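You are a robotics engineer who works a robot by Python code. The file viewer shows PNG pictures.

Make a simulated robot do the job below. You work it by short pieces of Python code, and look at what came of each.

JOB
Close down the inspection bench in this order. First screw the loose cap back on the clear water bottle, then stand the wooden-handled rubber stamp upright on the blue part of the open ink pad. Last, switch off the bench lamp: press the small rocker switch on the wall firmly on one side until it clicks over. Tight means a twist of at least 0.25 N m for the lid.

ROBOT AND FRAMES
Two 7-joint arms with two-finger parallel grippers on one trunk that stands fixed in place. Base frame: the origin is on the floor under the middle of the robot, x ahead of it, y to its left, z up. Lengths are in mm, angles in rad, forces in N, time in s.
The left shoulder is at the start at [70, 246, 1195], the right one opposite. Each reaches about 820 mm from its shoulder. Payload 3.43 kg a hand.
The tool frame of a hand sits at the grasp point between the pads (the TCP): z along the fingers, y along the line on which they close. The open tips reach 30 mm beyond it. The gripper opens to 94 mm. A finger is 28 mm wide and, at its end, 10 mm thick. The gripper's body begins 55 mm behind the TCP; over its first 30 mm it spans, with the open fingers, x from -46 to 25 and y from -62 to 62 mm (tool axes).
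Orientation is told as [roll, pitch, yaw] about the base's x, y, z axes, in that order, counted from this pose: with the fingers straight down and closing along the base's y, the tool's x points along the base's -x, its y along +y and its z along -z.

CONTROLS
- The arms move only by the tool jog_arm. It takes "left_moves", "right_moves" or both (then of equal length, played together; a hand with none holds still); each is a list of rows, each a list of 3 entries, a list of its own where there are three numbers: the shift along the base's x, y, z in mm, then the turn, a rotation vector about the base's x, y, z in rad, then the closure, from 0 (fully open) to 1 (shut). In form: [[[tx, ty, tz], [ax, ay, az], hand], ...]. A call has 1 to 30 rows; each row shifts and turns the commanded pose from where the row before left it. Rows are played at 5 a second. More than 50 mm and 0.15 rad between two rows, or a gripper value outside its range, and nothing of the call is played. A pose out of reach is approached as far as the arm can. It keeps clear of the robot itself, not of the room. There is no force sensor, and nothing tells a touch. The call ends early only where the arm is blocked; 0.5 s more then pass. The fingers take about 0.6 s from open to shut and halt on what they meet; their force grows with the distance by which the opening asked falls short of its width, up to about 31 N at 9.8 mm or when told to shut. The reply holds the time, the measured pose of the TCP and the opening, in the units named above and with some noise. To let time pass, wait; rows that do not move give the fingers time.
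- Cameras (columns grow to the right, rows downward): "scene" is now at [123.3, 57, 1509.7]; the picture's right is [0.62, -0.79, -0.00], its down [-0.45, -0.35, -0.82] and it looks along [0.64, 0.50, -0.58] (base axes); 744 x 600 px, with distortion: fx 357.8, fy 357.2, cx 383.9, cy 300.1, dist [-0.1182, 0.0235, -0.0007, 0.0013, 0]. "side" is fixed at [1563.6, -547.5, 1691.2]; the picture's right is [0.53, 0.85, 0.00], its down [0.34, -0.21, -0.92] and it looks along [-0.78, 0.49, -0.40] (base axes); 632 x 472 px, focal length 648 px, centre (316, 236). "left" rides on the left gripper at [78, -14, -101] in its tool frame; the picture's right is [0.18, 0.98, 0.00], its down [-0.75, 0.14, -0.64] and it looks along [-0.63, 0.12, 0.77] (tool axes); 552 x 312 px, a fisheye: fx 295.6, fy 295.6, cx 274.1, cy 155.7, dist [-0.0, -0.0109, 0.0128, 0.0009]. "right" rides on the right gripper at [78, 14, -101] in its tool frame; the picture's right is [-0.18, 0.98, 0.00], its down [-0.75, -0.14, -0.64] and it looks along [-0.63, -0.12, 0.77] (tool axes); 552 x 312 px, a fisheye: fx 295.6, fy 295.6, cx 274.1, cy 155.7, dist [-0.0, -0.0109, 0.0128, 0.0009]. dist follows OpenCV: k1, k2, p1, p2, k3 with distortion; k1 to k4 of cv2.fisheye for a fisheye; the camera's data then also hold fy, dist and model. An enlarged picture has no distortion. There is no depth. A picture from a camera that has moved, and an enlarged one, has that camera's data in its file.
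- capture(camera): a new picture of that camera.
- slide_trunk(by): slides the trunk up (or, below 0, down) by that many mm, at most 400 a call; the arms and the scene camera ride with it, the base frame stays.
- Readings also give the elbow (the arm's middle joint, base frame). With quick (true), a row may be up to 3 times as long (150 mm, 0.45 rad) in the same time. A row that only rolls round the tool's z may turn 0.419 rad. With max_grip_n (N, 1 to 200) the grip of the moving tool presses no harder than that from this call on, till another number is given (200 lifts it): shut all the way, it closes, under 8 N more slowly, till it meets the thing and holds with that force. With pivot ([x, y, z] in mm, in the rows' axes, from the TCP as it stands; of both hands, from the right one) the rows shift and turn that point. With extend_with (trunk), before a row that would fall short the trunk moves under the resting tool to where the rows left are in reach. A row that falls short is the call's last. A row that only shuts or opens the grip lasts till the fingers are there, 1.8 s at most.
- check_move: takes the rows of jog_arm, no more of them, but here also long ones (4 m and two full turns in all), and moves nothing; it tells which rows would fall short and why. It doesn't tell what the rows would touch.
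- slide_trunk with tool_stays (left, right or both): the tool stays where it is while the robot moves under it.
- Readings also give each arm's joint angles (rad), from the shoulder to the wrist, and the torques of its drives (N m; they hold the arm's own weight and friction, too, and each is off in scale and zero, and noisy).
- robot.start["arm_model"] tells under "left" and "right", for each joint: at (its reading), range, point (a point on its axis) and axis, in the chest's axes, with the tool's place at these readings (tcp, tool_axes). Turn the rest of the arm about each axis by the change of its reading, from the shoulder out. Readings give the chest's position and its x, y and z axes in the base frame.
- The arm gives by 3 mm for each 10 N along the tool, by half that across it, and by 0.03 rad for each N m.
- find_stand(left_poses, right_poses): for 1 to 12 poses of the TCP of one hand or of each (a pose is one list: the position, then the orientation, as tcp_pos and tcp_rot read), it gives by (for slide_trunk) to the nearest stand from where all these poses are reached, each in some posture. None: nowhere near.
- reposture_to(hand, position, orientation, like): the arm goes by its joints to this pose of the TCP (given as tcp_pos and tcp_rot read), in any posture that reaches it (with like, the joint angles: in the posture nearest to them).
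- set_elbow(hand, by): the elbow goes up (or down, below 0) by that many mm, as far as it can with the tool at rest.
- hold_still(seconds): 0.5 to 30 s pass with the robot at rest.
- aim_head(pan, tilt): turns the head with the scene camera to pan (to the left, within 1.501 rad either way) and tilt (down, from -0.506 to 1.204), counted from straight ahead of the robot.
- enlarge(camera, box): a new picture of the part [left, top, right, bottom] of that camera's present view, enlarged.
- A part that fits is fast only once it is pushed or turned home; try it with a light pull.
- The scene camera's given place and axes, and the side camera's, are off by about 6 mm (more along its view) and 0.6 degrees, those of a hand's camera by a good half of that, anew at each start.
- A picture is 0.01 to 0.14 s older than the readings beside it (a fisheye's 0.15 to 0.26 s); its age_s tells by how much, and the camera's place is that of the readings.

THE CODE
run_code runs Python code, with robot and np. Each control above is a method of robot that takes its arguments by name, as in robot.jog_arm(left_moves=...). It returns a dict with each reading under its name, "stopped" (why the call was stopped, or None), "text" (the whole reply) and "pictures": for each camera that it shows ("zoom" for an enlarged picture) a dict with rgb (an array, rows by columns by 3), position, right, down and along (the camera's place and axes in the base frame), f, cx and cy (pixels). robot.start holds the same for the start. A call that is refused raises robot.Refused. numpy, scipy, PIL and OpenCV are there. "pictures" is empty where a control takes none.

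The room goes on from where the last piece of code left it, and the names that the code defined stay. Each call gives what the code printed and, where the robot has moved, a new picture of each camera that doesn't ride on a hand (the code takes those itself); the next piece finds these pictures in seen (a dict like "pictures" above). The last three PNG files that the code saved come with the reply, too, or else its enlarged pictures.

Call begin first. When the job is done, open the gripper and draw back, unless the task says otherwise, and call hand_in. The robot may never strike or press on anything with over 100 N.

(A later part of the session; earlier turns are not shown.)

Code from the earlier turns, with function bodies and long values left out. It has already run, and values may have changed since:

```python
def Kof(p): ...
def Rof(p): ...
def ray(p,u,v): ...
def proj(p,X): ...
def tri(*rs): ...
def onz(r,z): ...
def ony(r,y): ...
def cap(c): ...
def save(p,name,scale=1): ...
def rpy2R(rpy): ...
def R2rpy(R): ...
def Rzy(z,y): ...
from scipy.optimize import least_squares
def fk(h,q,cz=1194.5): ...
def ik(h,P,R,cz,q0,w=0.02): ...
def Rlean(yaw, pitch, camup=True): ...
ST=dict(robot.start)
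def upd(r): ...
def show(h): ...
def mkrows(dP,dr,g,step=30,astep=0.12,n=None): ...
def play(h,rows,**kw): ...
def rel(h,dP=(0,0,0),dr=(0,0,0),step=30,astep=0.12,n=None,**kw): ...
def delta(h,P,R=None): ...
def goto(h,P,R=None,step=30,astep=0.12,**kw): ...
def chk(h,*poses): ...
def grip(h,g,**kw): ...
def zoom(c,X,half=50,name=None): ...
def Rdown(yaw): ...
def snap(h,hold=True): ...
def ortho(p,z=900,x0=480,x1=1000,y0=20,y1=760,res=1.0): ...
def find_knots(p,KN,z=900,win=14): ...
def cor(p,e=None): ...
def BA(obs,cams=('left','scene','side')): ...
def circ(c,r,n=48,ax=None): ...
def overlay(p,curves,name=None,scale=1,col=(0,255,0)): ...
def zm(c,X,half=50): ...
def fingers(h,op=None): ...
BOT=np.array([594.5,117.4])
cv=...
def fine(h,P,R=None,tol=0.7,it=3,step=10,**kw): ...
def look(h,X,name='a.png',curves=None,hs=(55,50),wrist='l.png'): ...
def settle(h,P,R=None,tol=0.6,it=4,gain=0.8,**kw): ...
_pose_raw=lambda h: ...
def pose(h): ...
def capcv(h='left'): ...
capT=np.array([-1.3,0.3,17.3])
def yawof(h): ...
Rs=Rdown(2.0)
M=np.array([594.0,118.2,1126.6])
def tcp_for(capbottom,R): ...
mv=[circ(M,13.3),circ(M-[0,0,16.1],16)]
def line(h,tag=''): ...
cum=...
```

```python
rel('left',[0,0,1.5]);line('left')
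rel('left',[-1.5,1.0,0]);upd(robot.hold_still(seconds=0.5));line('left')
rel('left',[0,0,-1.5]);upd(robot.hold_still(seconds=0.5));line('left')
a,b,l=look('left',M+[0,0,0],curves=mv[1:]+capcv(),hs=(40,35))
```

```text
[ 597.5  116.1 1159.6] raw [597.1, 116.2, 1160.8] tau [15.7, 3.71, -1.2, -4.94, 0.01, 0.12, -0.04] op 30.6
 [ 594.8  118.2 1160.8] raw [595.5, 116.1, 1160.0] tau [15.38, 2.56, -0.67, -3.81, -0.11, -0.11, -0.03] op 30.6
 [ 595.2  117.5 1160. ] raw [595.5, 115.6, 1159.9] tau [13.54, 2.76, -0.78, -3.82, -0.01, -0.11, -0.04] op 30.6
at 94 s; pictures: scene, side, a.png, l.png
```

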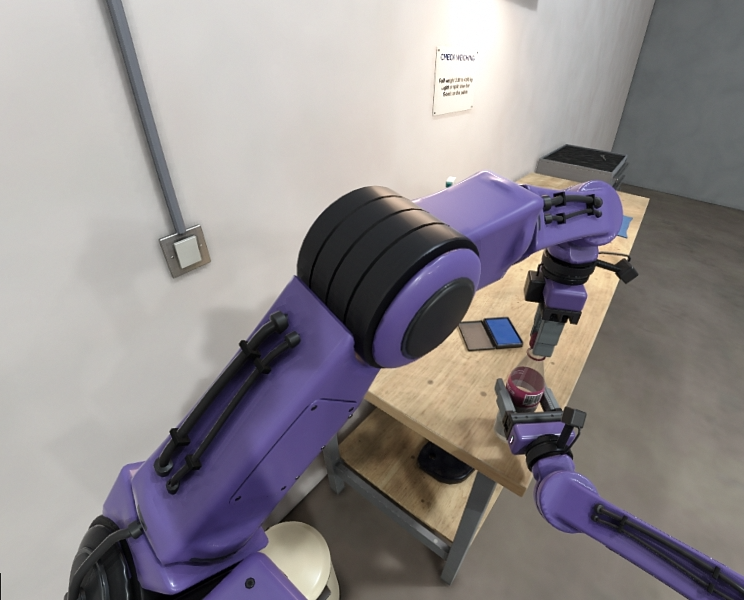

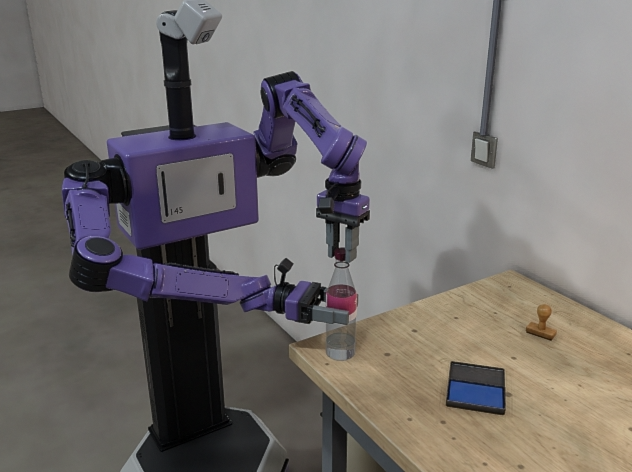

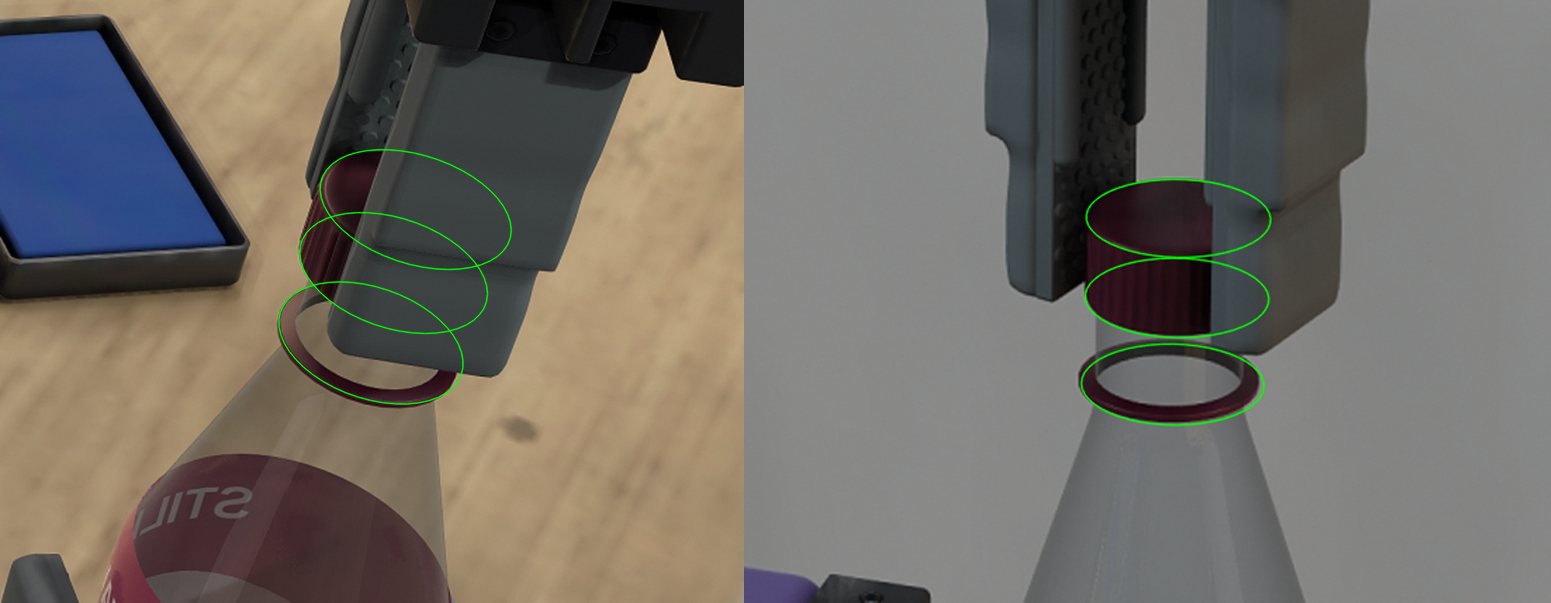

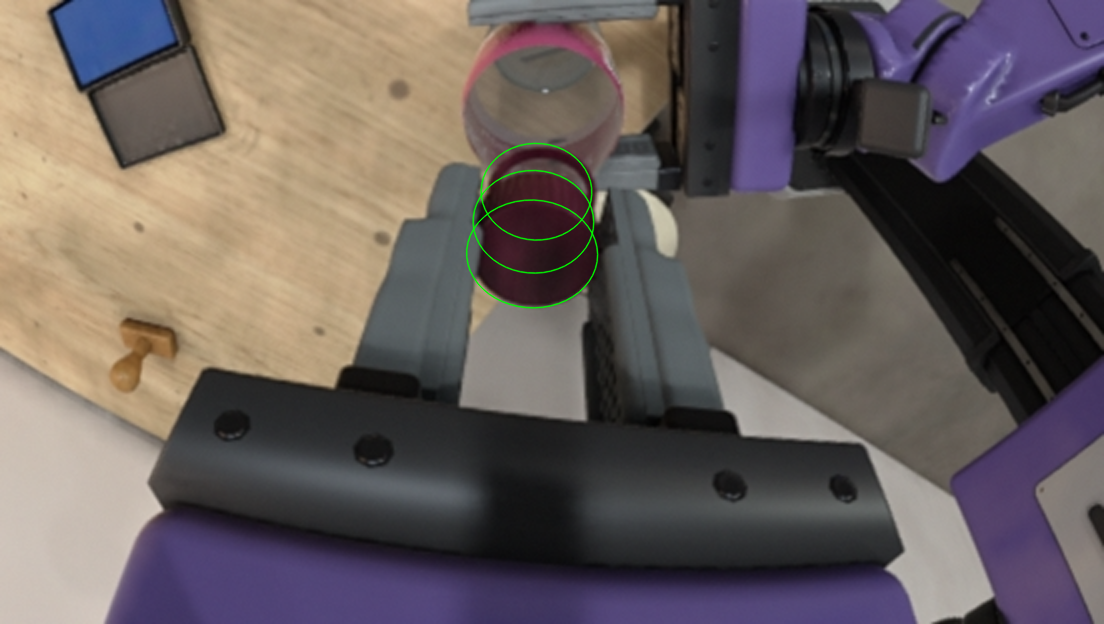

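```python
rel('left',[0,0,4]);upd(robot.hold_still(seconds=0.7));line('left')
def crop(p,X,half,scale,curves=()):
    u,v=proj(cor(p),X)[0];im=overlay(p,curves,scale=scale)
    u=int((u+.5)*scale);v=int((v+.5)*scale);h=int(half*scale)
    im=np.pad(im,((h,h),(h,h),(0,0)));return im[v:v+2*h,u:u+2*h]
def gam(im,g=0.6): return (255*(np.array(im)/255.)**g).astype(np.uint8)
a=zm('scene',M,50);b=zm('side',M,45)
l=robot.enlarge(camera='left',box=[210,55,330,175])['pictures']['zoom'];l['cam']='left'
save(np.hstack([gam(crop(a,M,125,3)),gam(crop(b,M,125,3))]),'a.png')
save(gam(overlay(l,[],scale=2)),'l.png')
print(a['f'],b['f'],l['f'])
```

```text
[ 594.2  117.8 1161.6] raw [596.1, 114.9, 1161.3] tau [17.57, 3.27, -0.89, -5.54, 0.12, 0.07, 0.01] op 30.6
2458.9 4553.2 1287.0
at 95 s; pictures: scene, side, a.png, l.png
```

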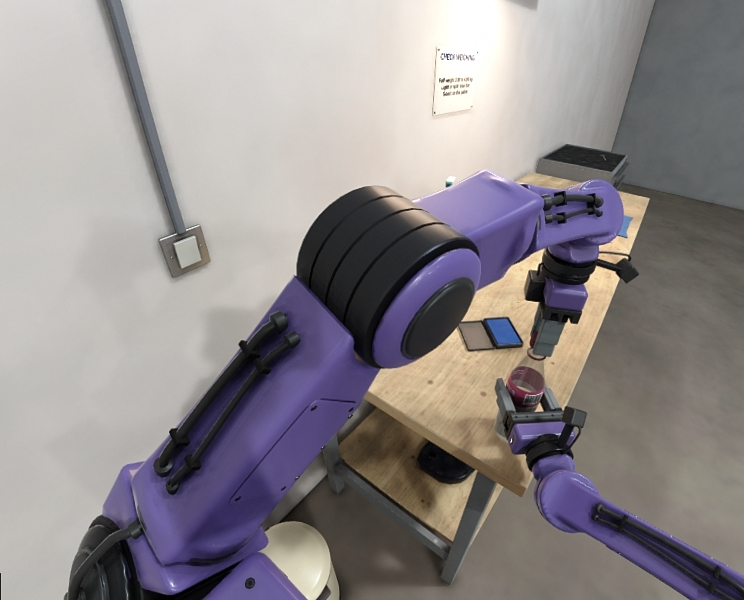

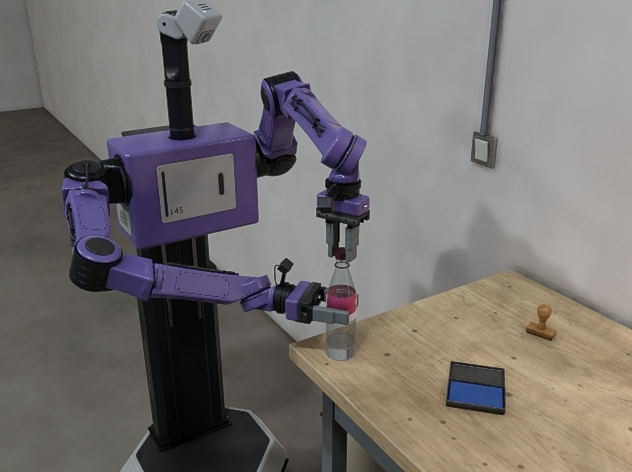

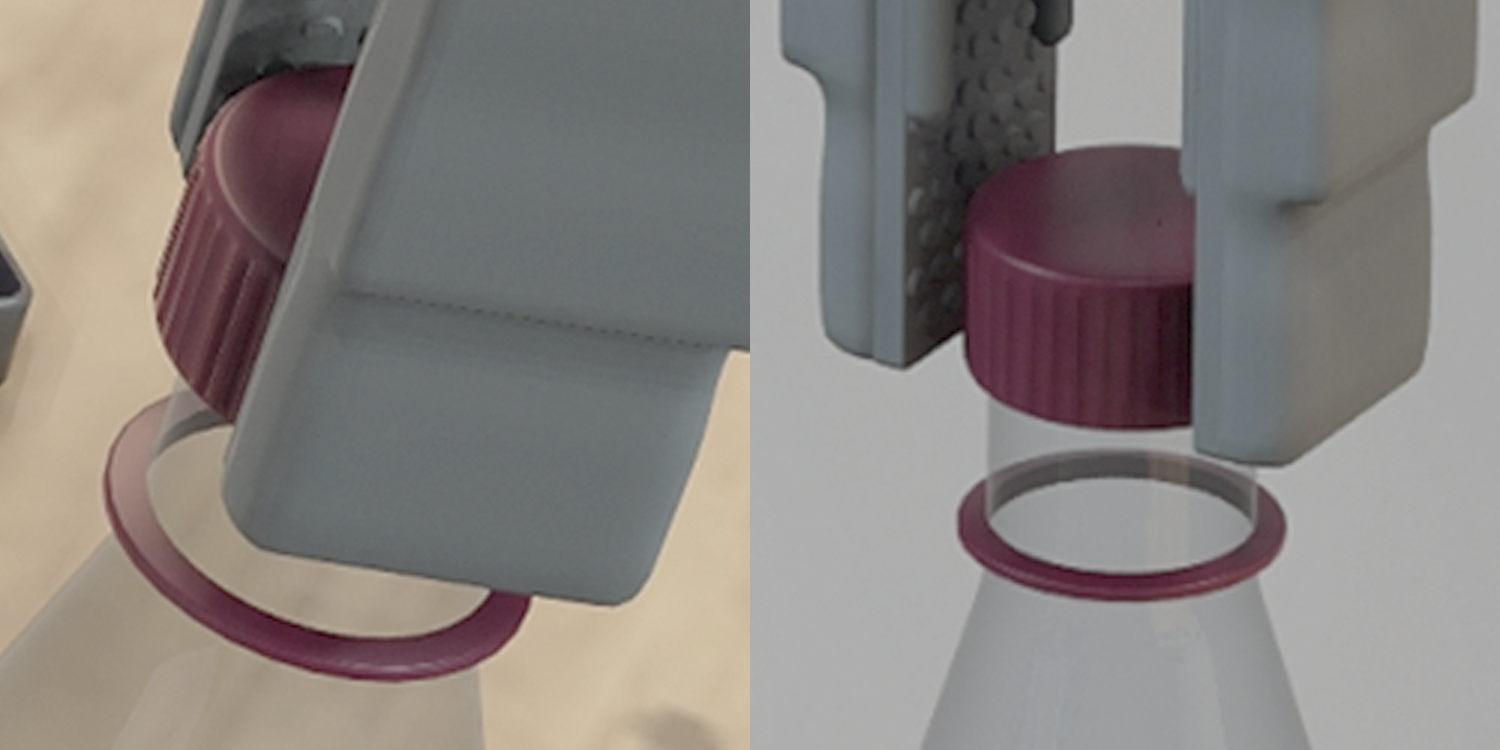

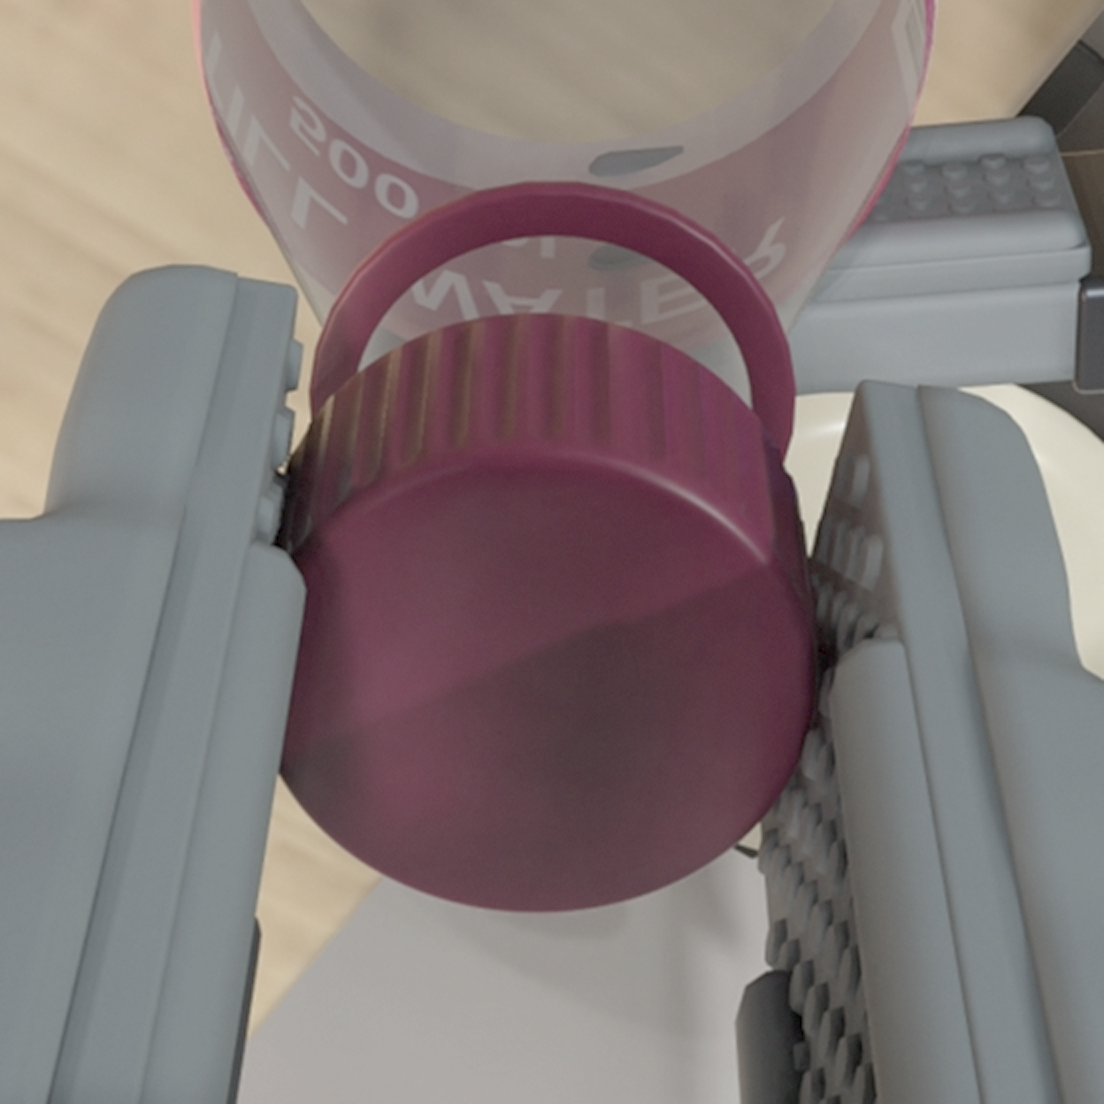

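```python
def uncrop(p,X,half,scale,pts):
    u,v=proj(cor(p),X)[0];u=int((u+.5)*scale);v=int((v+.5)*scale);h=int(half*scale)
    return (np.array(pts,float)+[u-h,v-h]+.5)/scale-.5
E={'ring':[(a,uncrop(a,M,125,3,[(104,480),(115,535),(160,592),(240,648),(330,676),(400,681),(470,664),(515,631),(531,600),(135,420),(165,400)])),
 (b,uncrop(b,M,125,3,np.array([(957,525),(1287,528),(1120,602),(1000,578),(1240,580),(1120,449),(1000,477),(1235,473)])-[750,0])),
 (l,np.array([(310,400),(330,318),(400,235),(480,193),(560,181),(650,200),(730,256),(780,330),(795,400)])/2-.25)],
 'bot':[(a,uncrop(a,M,125,3,[(153,295),(163,345),(190,388),(230,421)])),(b,uncrop(b,M,125,3,np.array([(964,355),(985,390),(1040,418),(1120,430),(1190,425)])-[750,0])),
 (l,np.array([(290,460),(330,395),(400,345),(470,320),(545,313),(620,323),(700,360),(760,415),(795,490)])/2-.25)],
 'top':[(a,uncrop(a,M,125,3,[(350,66),(300,69),(250,84),(215,117)])),(b,uncrop(b,M,125,3,np.array([(1120,144),(1050,153),(1000,172),(970,203),(1180,148)])-[750,0])),
 (l,np.array([(280,770),(340,845),(430,895),(530,912),(640,893),(730,843),(790,775),(815,700)])/2-.25)]}
def fitc(E):
    def f(x):
        res=[]
        for k,(c,r) in {'ring':(x[0:3],x[3]),'bot':(x[4:7],x[7]),'top':(x[8:11],x[11])}.items():
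            for i,(p,pts) in enumerate(E[k]):
                q=cor(p);q['position']=q['position']+x[12+3*i:15+3*i]
                C=proj(q,circ(c,r,720));s=np.linalg.norm(c-q['position'])/q['f']
                cen=C.mean(0)
                for pt in pts:
                    d=np.linalg.norm(C-pt,axis=1);j=d.argmin();t=C[(j+1)%719]-C[j-1 if j else 718];n=np.array([t[1],-t[0]]);n/=np.linalg.norm(n)
                    res.append(n@(pt-C[j])*s/0.12)
        return np.r_[res,x[12:]/0.6]
    s=least_squares(f,np.r_[594,118,1110.5,16,594,118,1129,16,594,118,1144,16,np.zeros(9)],diff_step=None)
    print(s.x[:12].reshape(3,4),s.x[12:],np.sqrt(np.mean(s.fun**2)));return s.x
x=fitc(E)
print(pose('left'))
```

```text
[[ 592.807  118.605 1110.316   15.793]
 [ 593.475  118.832 1128.556   15.986]
 [ 593.351  118.941 1143.511   15.624]] [-0.868  0.122 -0.05  -0.548  0.044  0.129  1.416 -0.166 -0.079] 1.2419863205555755
(array([ 594.221,  117.757, 1161.572]), array([[ 0.418, -0.909, -0.001],
       [-0.909, -0.418,  0.002],
       [-0.002, -0.   , -1.   ]]))
at 95 s; pictures: none, as the robot has not moved
```

```python
M=np.array([593.6,118.4,1126.6]);mv=[circ(M,13.3),circ(M-[0,0,16.1],16)]
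rel('left',[-0.7,-0.25,-1]);upd(robot.hold_still(seconds=0.5));line('left')
for i in range(5):
    rel('left',[0,0,-1.2]);upd(robot.hold_still(seconds=0.5));line('left',i)
    if ST['left_joint torques'][0]<15.2: break
def close3():
    a=zm('scene',M,50);b=zm('side',M,45)
    l=robot.enlarge(camera='left',box=[210,55,330,175])['pictures']['zoom'];l['cam']='left'
    save(np.hstack([gam(crop(a,M,125,3)),gam(crop(b,M,125,3))]),'a.png')
    save(gam(overlay(l,[],scale=2)),'l.png');return a,b,l
a,b,l=close3()
```

```text
[ 595.3  116.3 1160.1] raw [593.7, 114.6, 1160.1] tau [17.17, 3.39, -0.87, -5.66, 0.18, 0.08, 0.02] op 30.6
0 [ 594.3  116.7 1158.4] raw [593.4, 116.3, 1159.0] tau [17.07, 3.37, -1.01, -5.58, 0.17, 0.13, -0.01] op 30.6
1 [ 593.9  116.6 1157.2] raw [593.8, 115.3, 1157.7] tau [17.08, 3.14, -0.99, -5.76, 0.17, 0.12, -0.02] op 30.6
2 [ 593.6  117.  1156.8] raw [592.8, 117.1, 1157.4] tau [17.28, 3.21, -0.76, -5.37, 0.15, 0.05, -0.02] op 30.6
3 [ 594.9  117.2 1154.9] raw [592.9, 116.2, 1156.2] tau [17.04, 3.0, -0.79, -5.67, 0.1, 0.07, -0.01] op 30.6
4 [ 593.6  117.4 1156.5] raw [593.1, 116.1, 1154.5] tau [17.11, 3.49, -0.81, -5.35, 0.14, 0.07, 0.01] op 30.6
at 101 s; pictures: scene, side, a.png, l.png
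```

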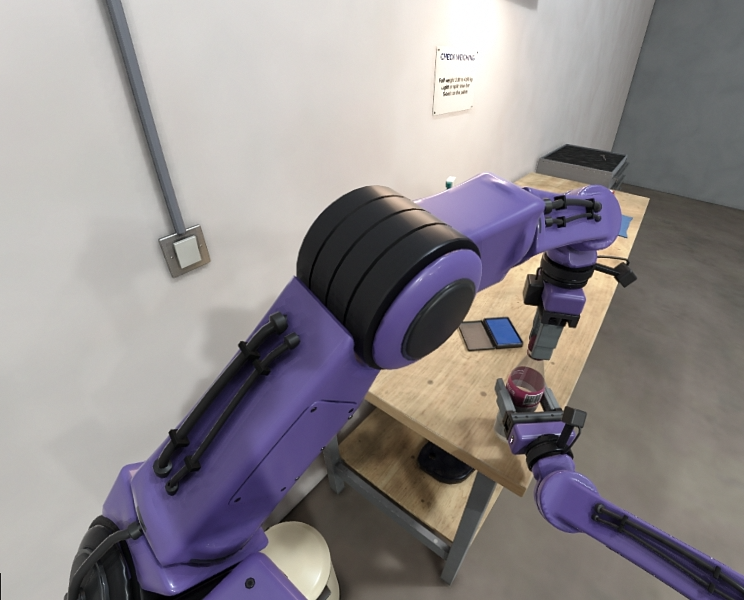

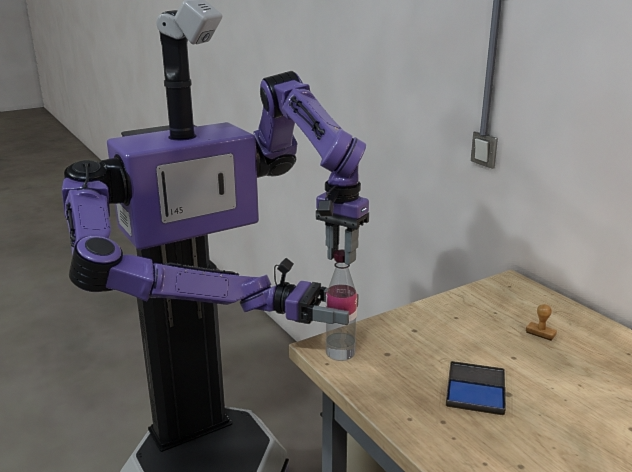

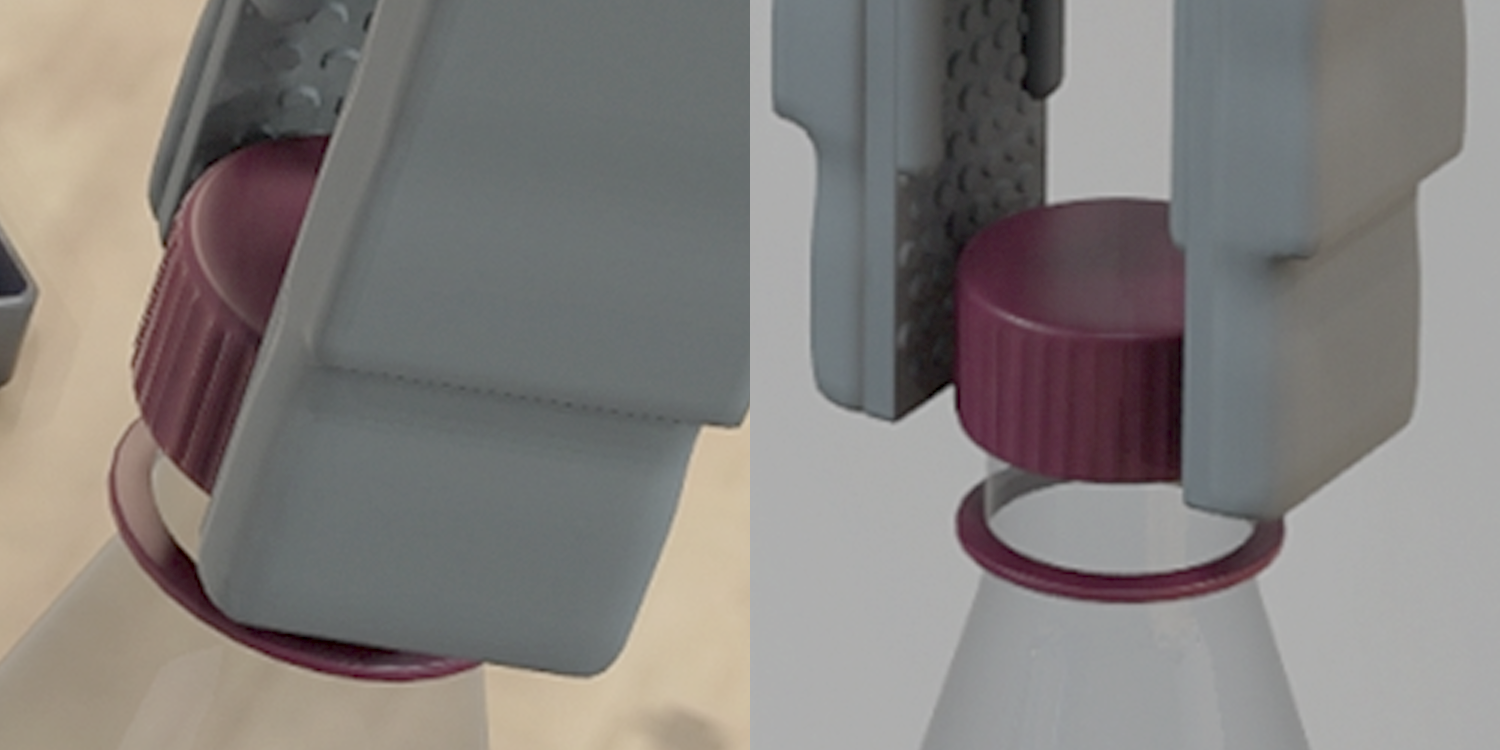

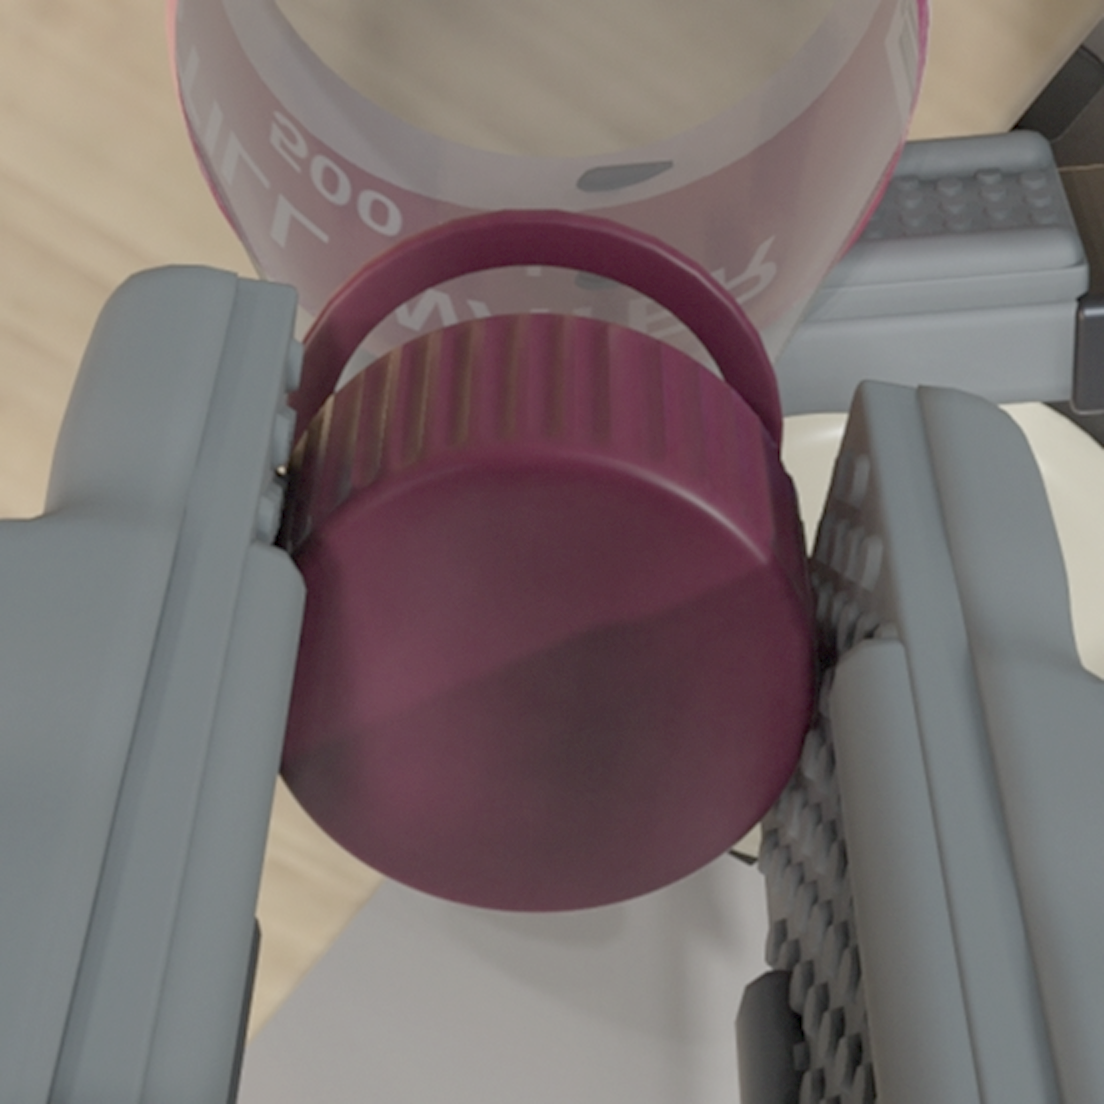

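```python
for i in range(9):
    rel('left',[0,0,-1.3]);upd(robot.hold_still(seconds=0.5));line('left',i)
    if ST['left_joint torques'][0]<14.8: break
show('right')
a,b,l=close3()
```

```text
0 [ 594.2  117.1 1154.2] raw [593.5, 116.2, 1153.2] tau [17.55, 3.58, -0.84, -5.55, 0.13, 0.07, 0.02] op 30.6
1 [ 595.2  117.5 1153.1] raw [594.3, 116.1, 1154.0] tau [17.31, 3.1, -0.89, -5.76, 0.14, 0.08, 0.02] op 30.6
2 [ 595.3  118.9 1150.5] raw [593.2, 116.3, 1150.6] tau [16.56, 3.28, -1.05, -5.24, -0.11, 0.0, -0.01] op 30.6
3 [ 595.1  118.6 1150.5] raw [593.0, 116.1, 1150.6] tau [16.14, 2.79, -0.77, -4.6, -0.02, 0.11, -0.03] op 30.6
4 [ 594.4  117.4 1151.4] raw [592.8, 115.9, 1150.5] tau [14.65, 3.14, -0.75, -4.28, 0.08, 0.06, -0.04] op 30.6
right t 105.8 P [ 591.316  114.744 1013.403] z [0.766 0.643 0.001] y [ 0.643 -0.766 -0.002] open 65.2 
  q [1.339, 0.318, 1.325, 1.593, -0.836, 0.819, 1.847] tau [16.94, -2.27, 9.78, 1.67, -0.82, 0.1, -0.08] elbow [345.3, -309.1, 1123.4] chest 1195.0
at 106 s; pictures: scene, side, a.png, l.png
```

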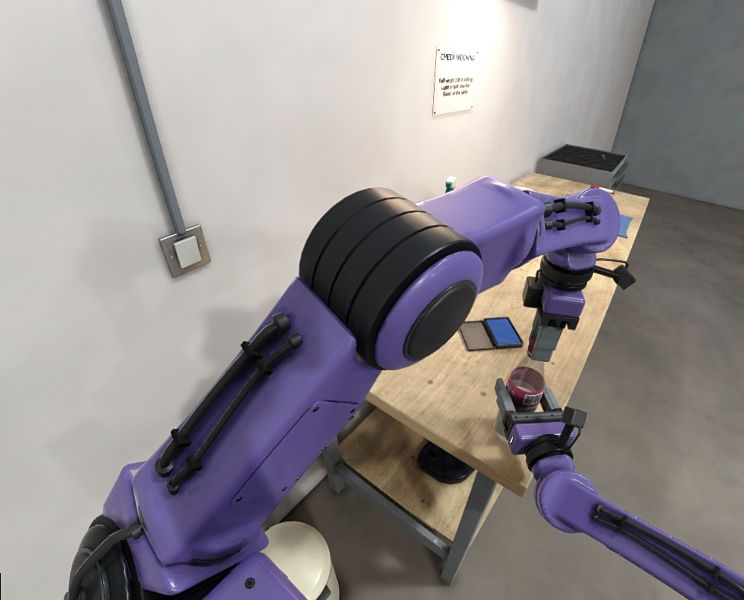

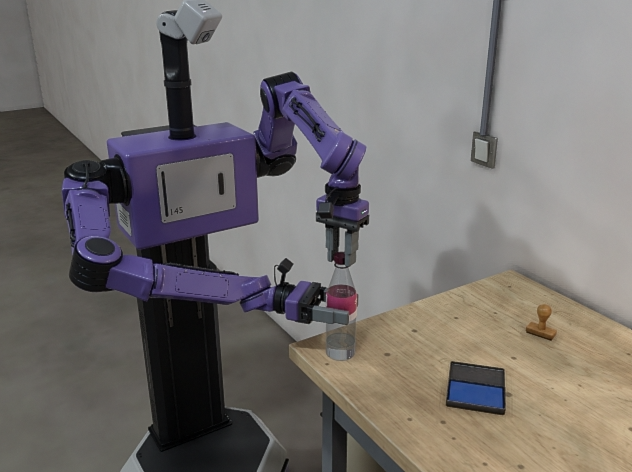

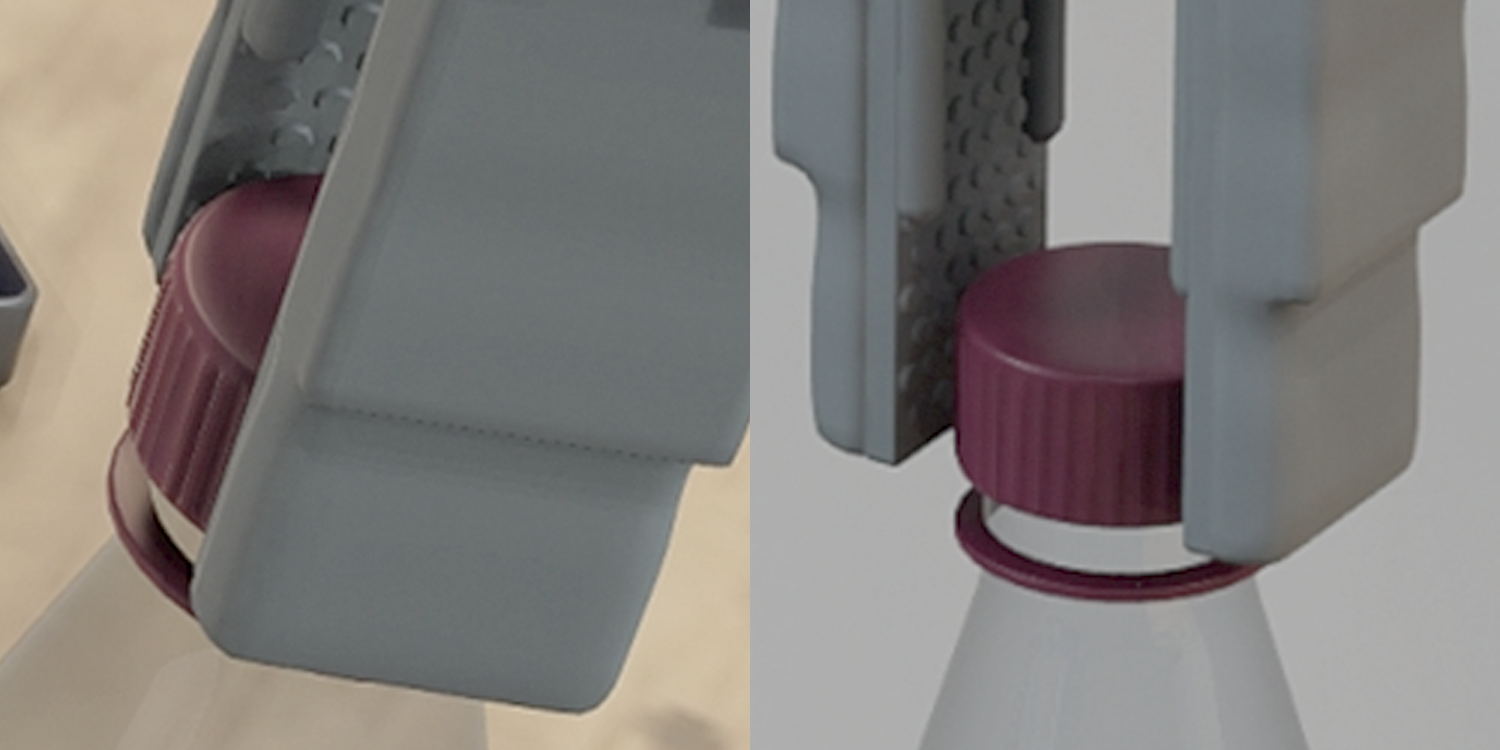

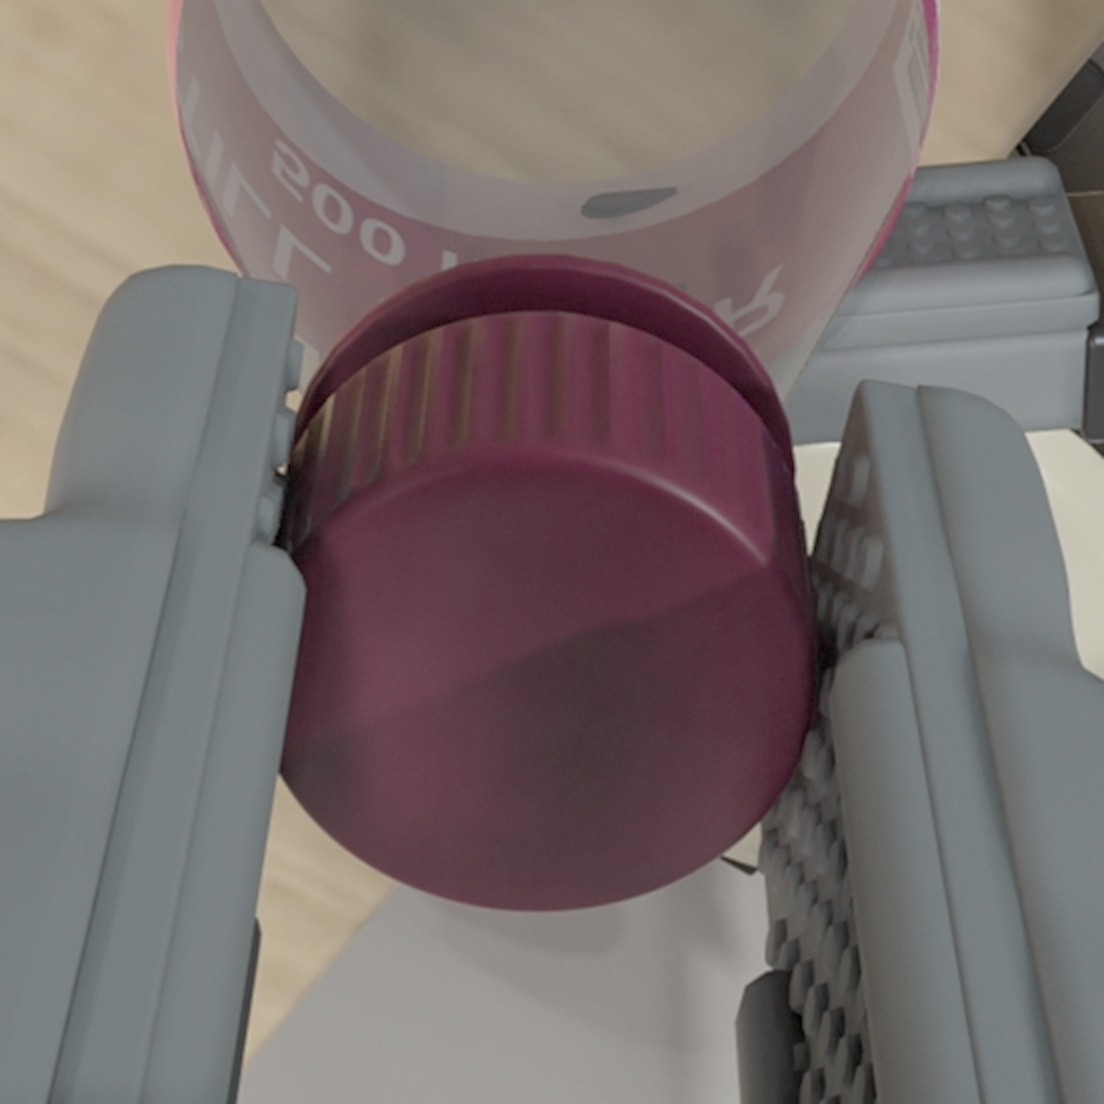

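```python
capT=np.array([-1.35,0.25,17.3])
turned=0
def twist(da,dz):
    global turned
    P,R=pose('left');pv=R@np.array([capT[0],capT[1],0])
    n=int(np.ceil(abs(da)/0.1))
    r=rel('left',[0,0,dz],[0,0,-da],n=n,pivot=pv.tolist());turned+=da
    P,R=pose('left');c=P+R@capT
    print(round(turned,2),'yaw',round(yawof('left'),3),'cap',c.round(1),'rawz',ST['left_tcp_pos'][2],'q7',ST['left_joint angles'][6],'tau',ST['left_joint torques'],'op',ST['left_opening'],'Rtau',ST['right_joint torques'][:4])
    return r
for i in range(8):
    r=twist(0.3,-0.13)
    if r.get('stopped') or abs(ST['left_joint torques'][6])>0.25: break
a,b,l=close3();save(cap('right'),'r.png',1.5)
```

```text
0.3 yaw 1.703 cap [ 593.9  119.6 1133.2] rawz 1150.9 q7 2.339 tau [14.07, 3.12, -0.78, -4.11, -0.33, 0.19, -0.06] op 30.6 Rtau [16.82, -1.82, 9.73, 1.18]
0.6 yaw 1.401 cap [ 595.3  119.5 1132.8] rawz 1150.7 q7 2.068 tau [15.16, 2.95, 0.08, -4.28, 0.09, 0.16, -0.08] op 30.6 Rtau [16.25, -1.85, 10.1, 1.1]
0.9 yaw 1.104 cap [ 594.3  119.1 1133.4] rawz 1150.6 q7 1.803 tau [14.85, 2.89, 0.08, -4.79, 0.15, 0.02, -0.06] op 30.6 Rtau [16.53, -2.85, 9.74, 1.37]
1.2 yaw 0.798 cap [ 593.9  118.4 1132.8] rawz 1150.4 q7 1.532 tau [16.49, 2.93, 0.6, -4.58, 0.06, 0.09, -0.01] op 30.6 Rtau [16.01, -2.65, 10.01, 0.95]
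1.5 yaw 0.504 cap [ 593.6  118.9 1132.2] rawz 1150.8 q7 1.272 tau [14.67, 2.39, 0.72, -3.99, 0.0, -0.08, -0.06] op 30.6 Rtau [16.79, -1.47, 9.69, 1.15]
1.8 yaw 0.199 cap [ 592.4  117.8 1132.3] rawz 1150.7 q7 1.025 tau [15.17, 2.65, 1.0, -3.86, -0.1, -0.24, -0.02] op 30.6 Rtau [16.89, -1.55, 9.96, 0.83]
2.1 yaw -0.097 cap [ 592.3  117.8 1132.7] rawz 1150.5 q7 0.77 tau [15.37, 2.35, 1.47, -4.33, -0.13, -0.65, -0.02] op 30.6 Rtau [17.05, -0.89, 9.5, 0.1]
2.4 yaw -0.398 cap [ 592.4  116.1 1131.9] rawz 1150.2 q7 0.515 tau [15.73, 1.21, 1.46, -4.24, 0.11, -0.3, -0.02] op 30.6 Rtau [16.56, -1.6, 10.21, 0.21]
at 114 s; pictures: scene, side, a.png, l.png, r.png
```

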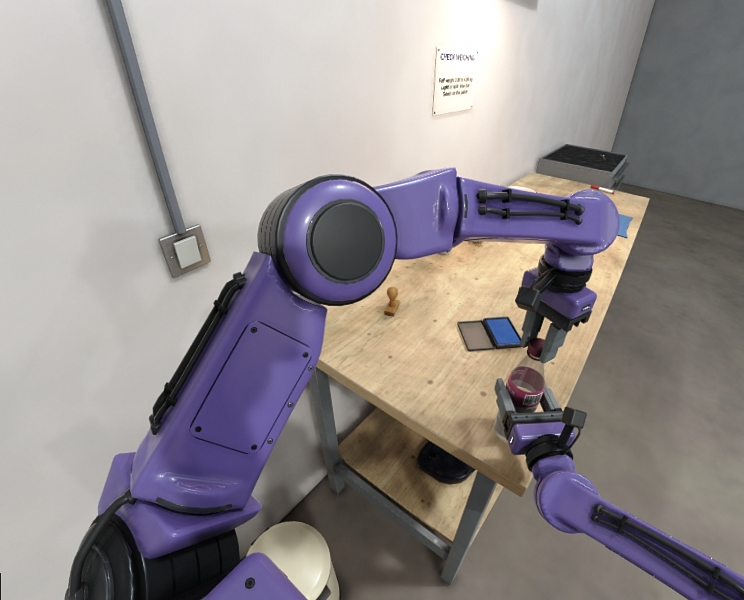

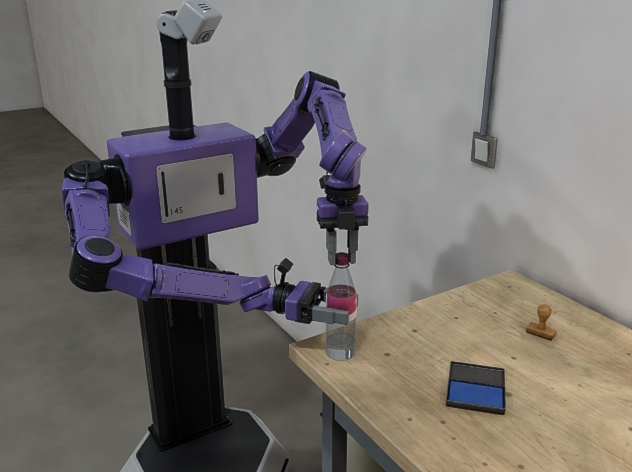

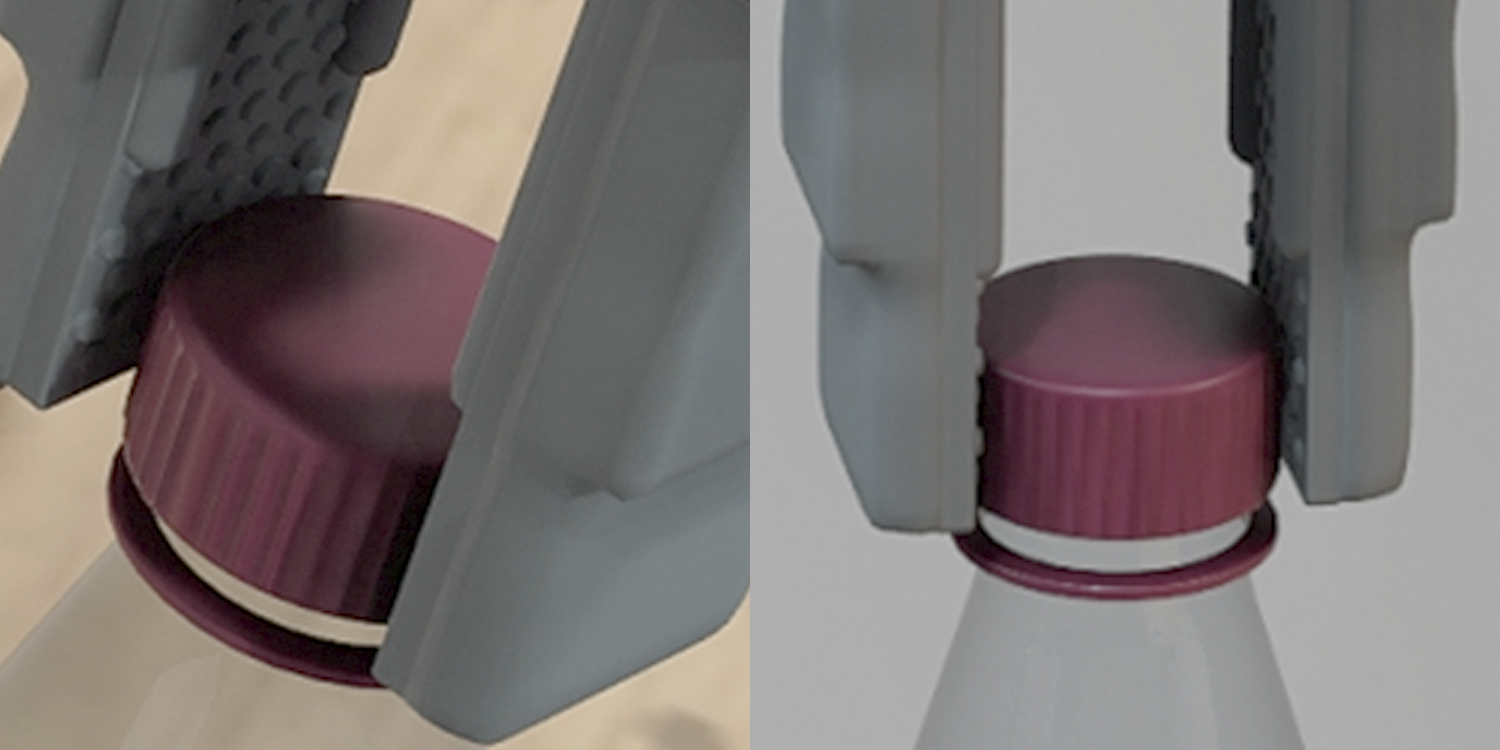

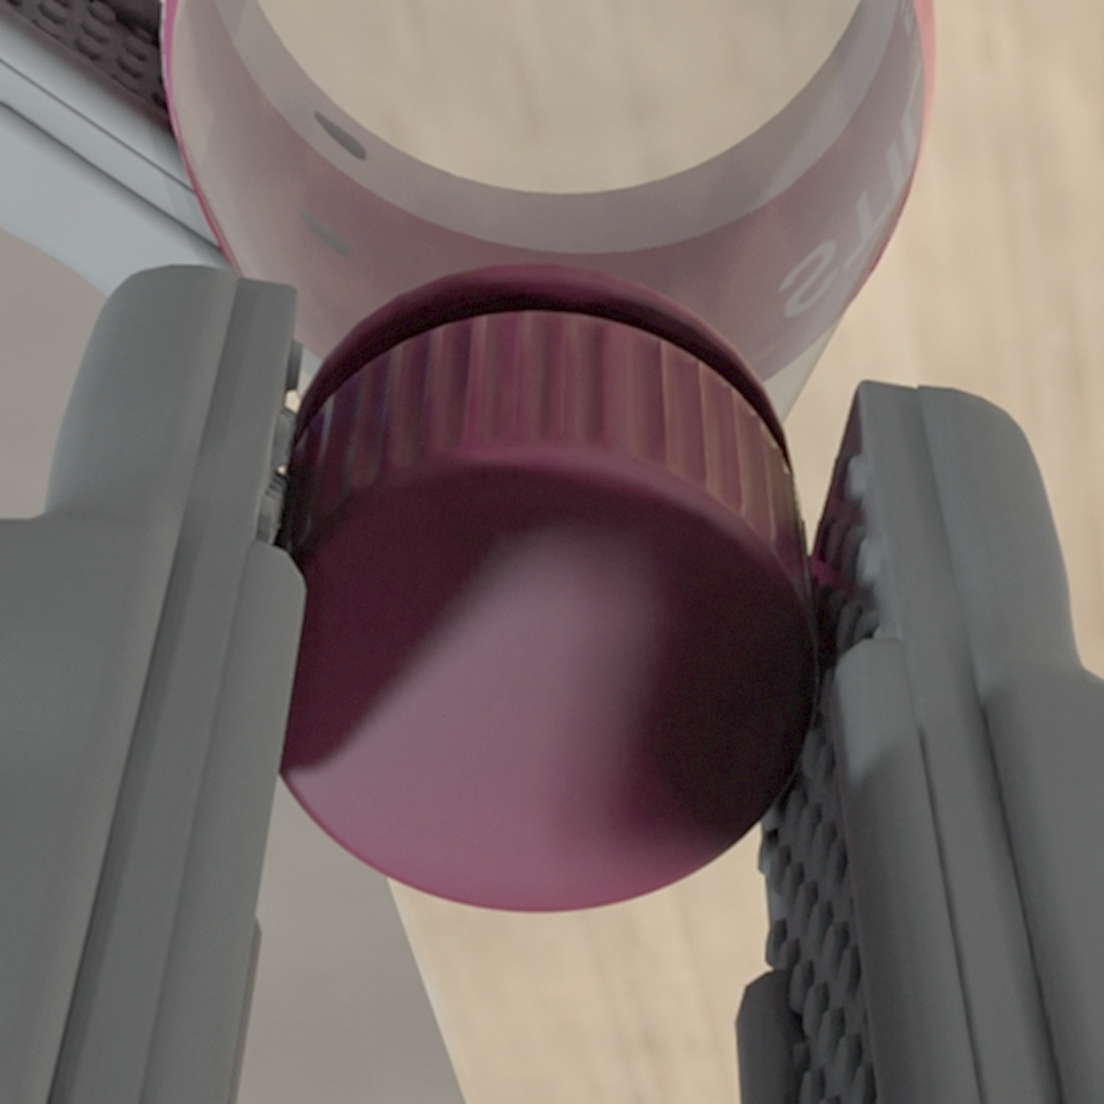

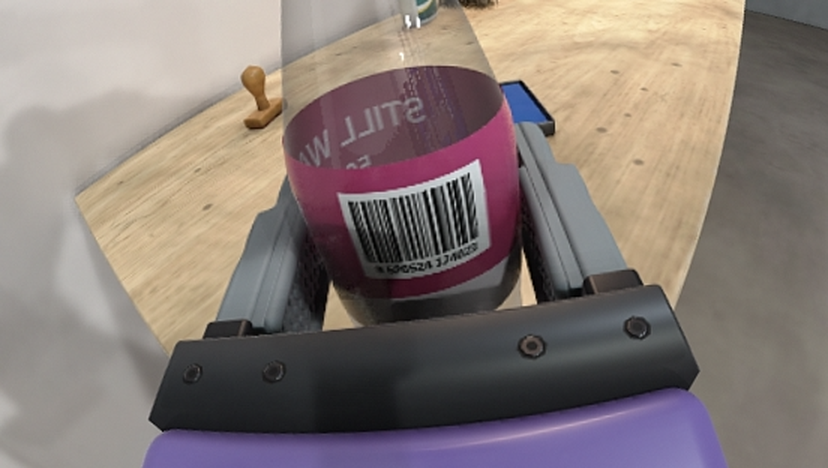

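```python
rel('left',[0.6,0.4,0])
for i in range(12):
    r=twist(0.25,-0.12)
    if r.get('stopped') or abs(ST['left_joint torques'][6])>0.22 or ST['left_joint angles'][6]<-2.5: break
a,b,l=close3();save(cap('right'),'r.png',1.5)
```

```text
2.65 yaw -0.651 cap [ 593.3  117.5 1131.2] rawz 1148.8 q7 0.295 tau [15.95, 1.9, 1.35, -4.21, -0.18, -0.33, -0.04] op 30.6 Rtau [16.74, -1.77, 9.62, 0.45]
2.9 yaw -0.903 cap [ 594.   118.5 1131.4] rawz 1148.7 q7 0.079 tau [15.5, 1.26, 1.77, -4.2, -0.3, -0.43, -0.07] op 30.6 Rtau [16.2, -1.83, 9.78, 0.69]
3.15 yaw -1.151 cap [ 593.9  118.9 1130.9] rawz 1148.4 q7 -0.136 tau [18.23, 2.16, 2.24, -4.3, -0.14, -0.34, -0.04] op 30.6 Rtau [15.5, -0.82, 9.69, 0.3]
3.4 yaw -1.394 cap [ 594.   117.9 1131.7] rawz 1149.1 q7 -0.328 tau [17.49, 1.47, 3.44, -4.52, -0.06, -0.25, -0.04] op 30.6 Rtau [16.63, -1.17, 9.16, 0.97]
3.65 yaw -1.647 cap [ 593.1  116.8 1131.2] rawz 1147.8 q7 -0.545 tau [17.71, 1.41, 3.94, -4.31, 0.27, -0.3, -0.06] op 30.6 Rtau [16.54, -1.65, 9.93, 0.7]
3.9 yaw -1.899 cap [ 591.9  118.3 1130.9] rawz 1148.3 q7 -0.766 tau [17.45, 1.39, 3.38, -3.57, 0.0, -0.29, -0.06] op 30.6 Rtau [16.5, -0.77, 9.32, 0.61]
4.15 yaw -2.147 cap [ 592.5  117.3 1132. ] rawz 1149.0 q7 -0.969 tau [18.1, 0.89, 3.78, -3.77, -0.07, -0.6, -0.06] op 30.6 Rtau [16.16, -1.15, 9.5, -0.18]
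4.4 yaw -2.394 cap [ 593.6  117.5 1130.3] rawz 1148.4 q7 -1.183 tau [18.85, 0.72, 4.7, -3.74, -0.03, -0.4, -0.21] op 30.6 Rtau [15.91, -1.8, 8.65, 1.13]
4.65 yaw -2.633 cap [ 592.7  117.4 1131.4] rawz 1148.2 q7 -1.395 tau [19.55, 1.4, 4.73, -3.38, -0.04, -0.7, -0.41] op 30.6 Rtau [14.74, -1.84, 8.7, 0.51]
at 123 s; pictures: scene, side, a.png, l.png, r.png
```

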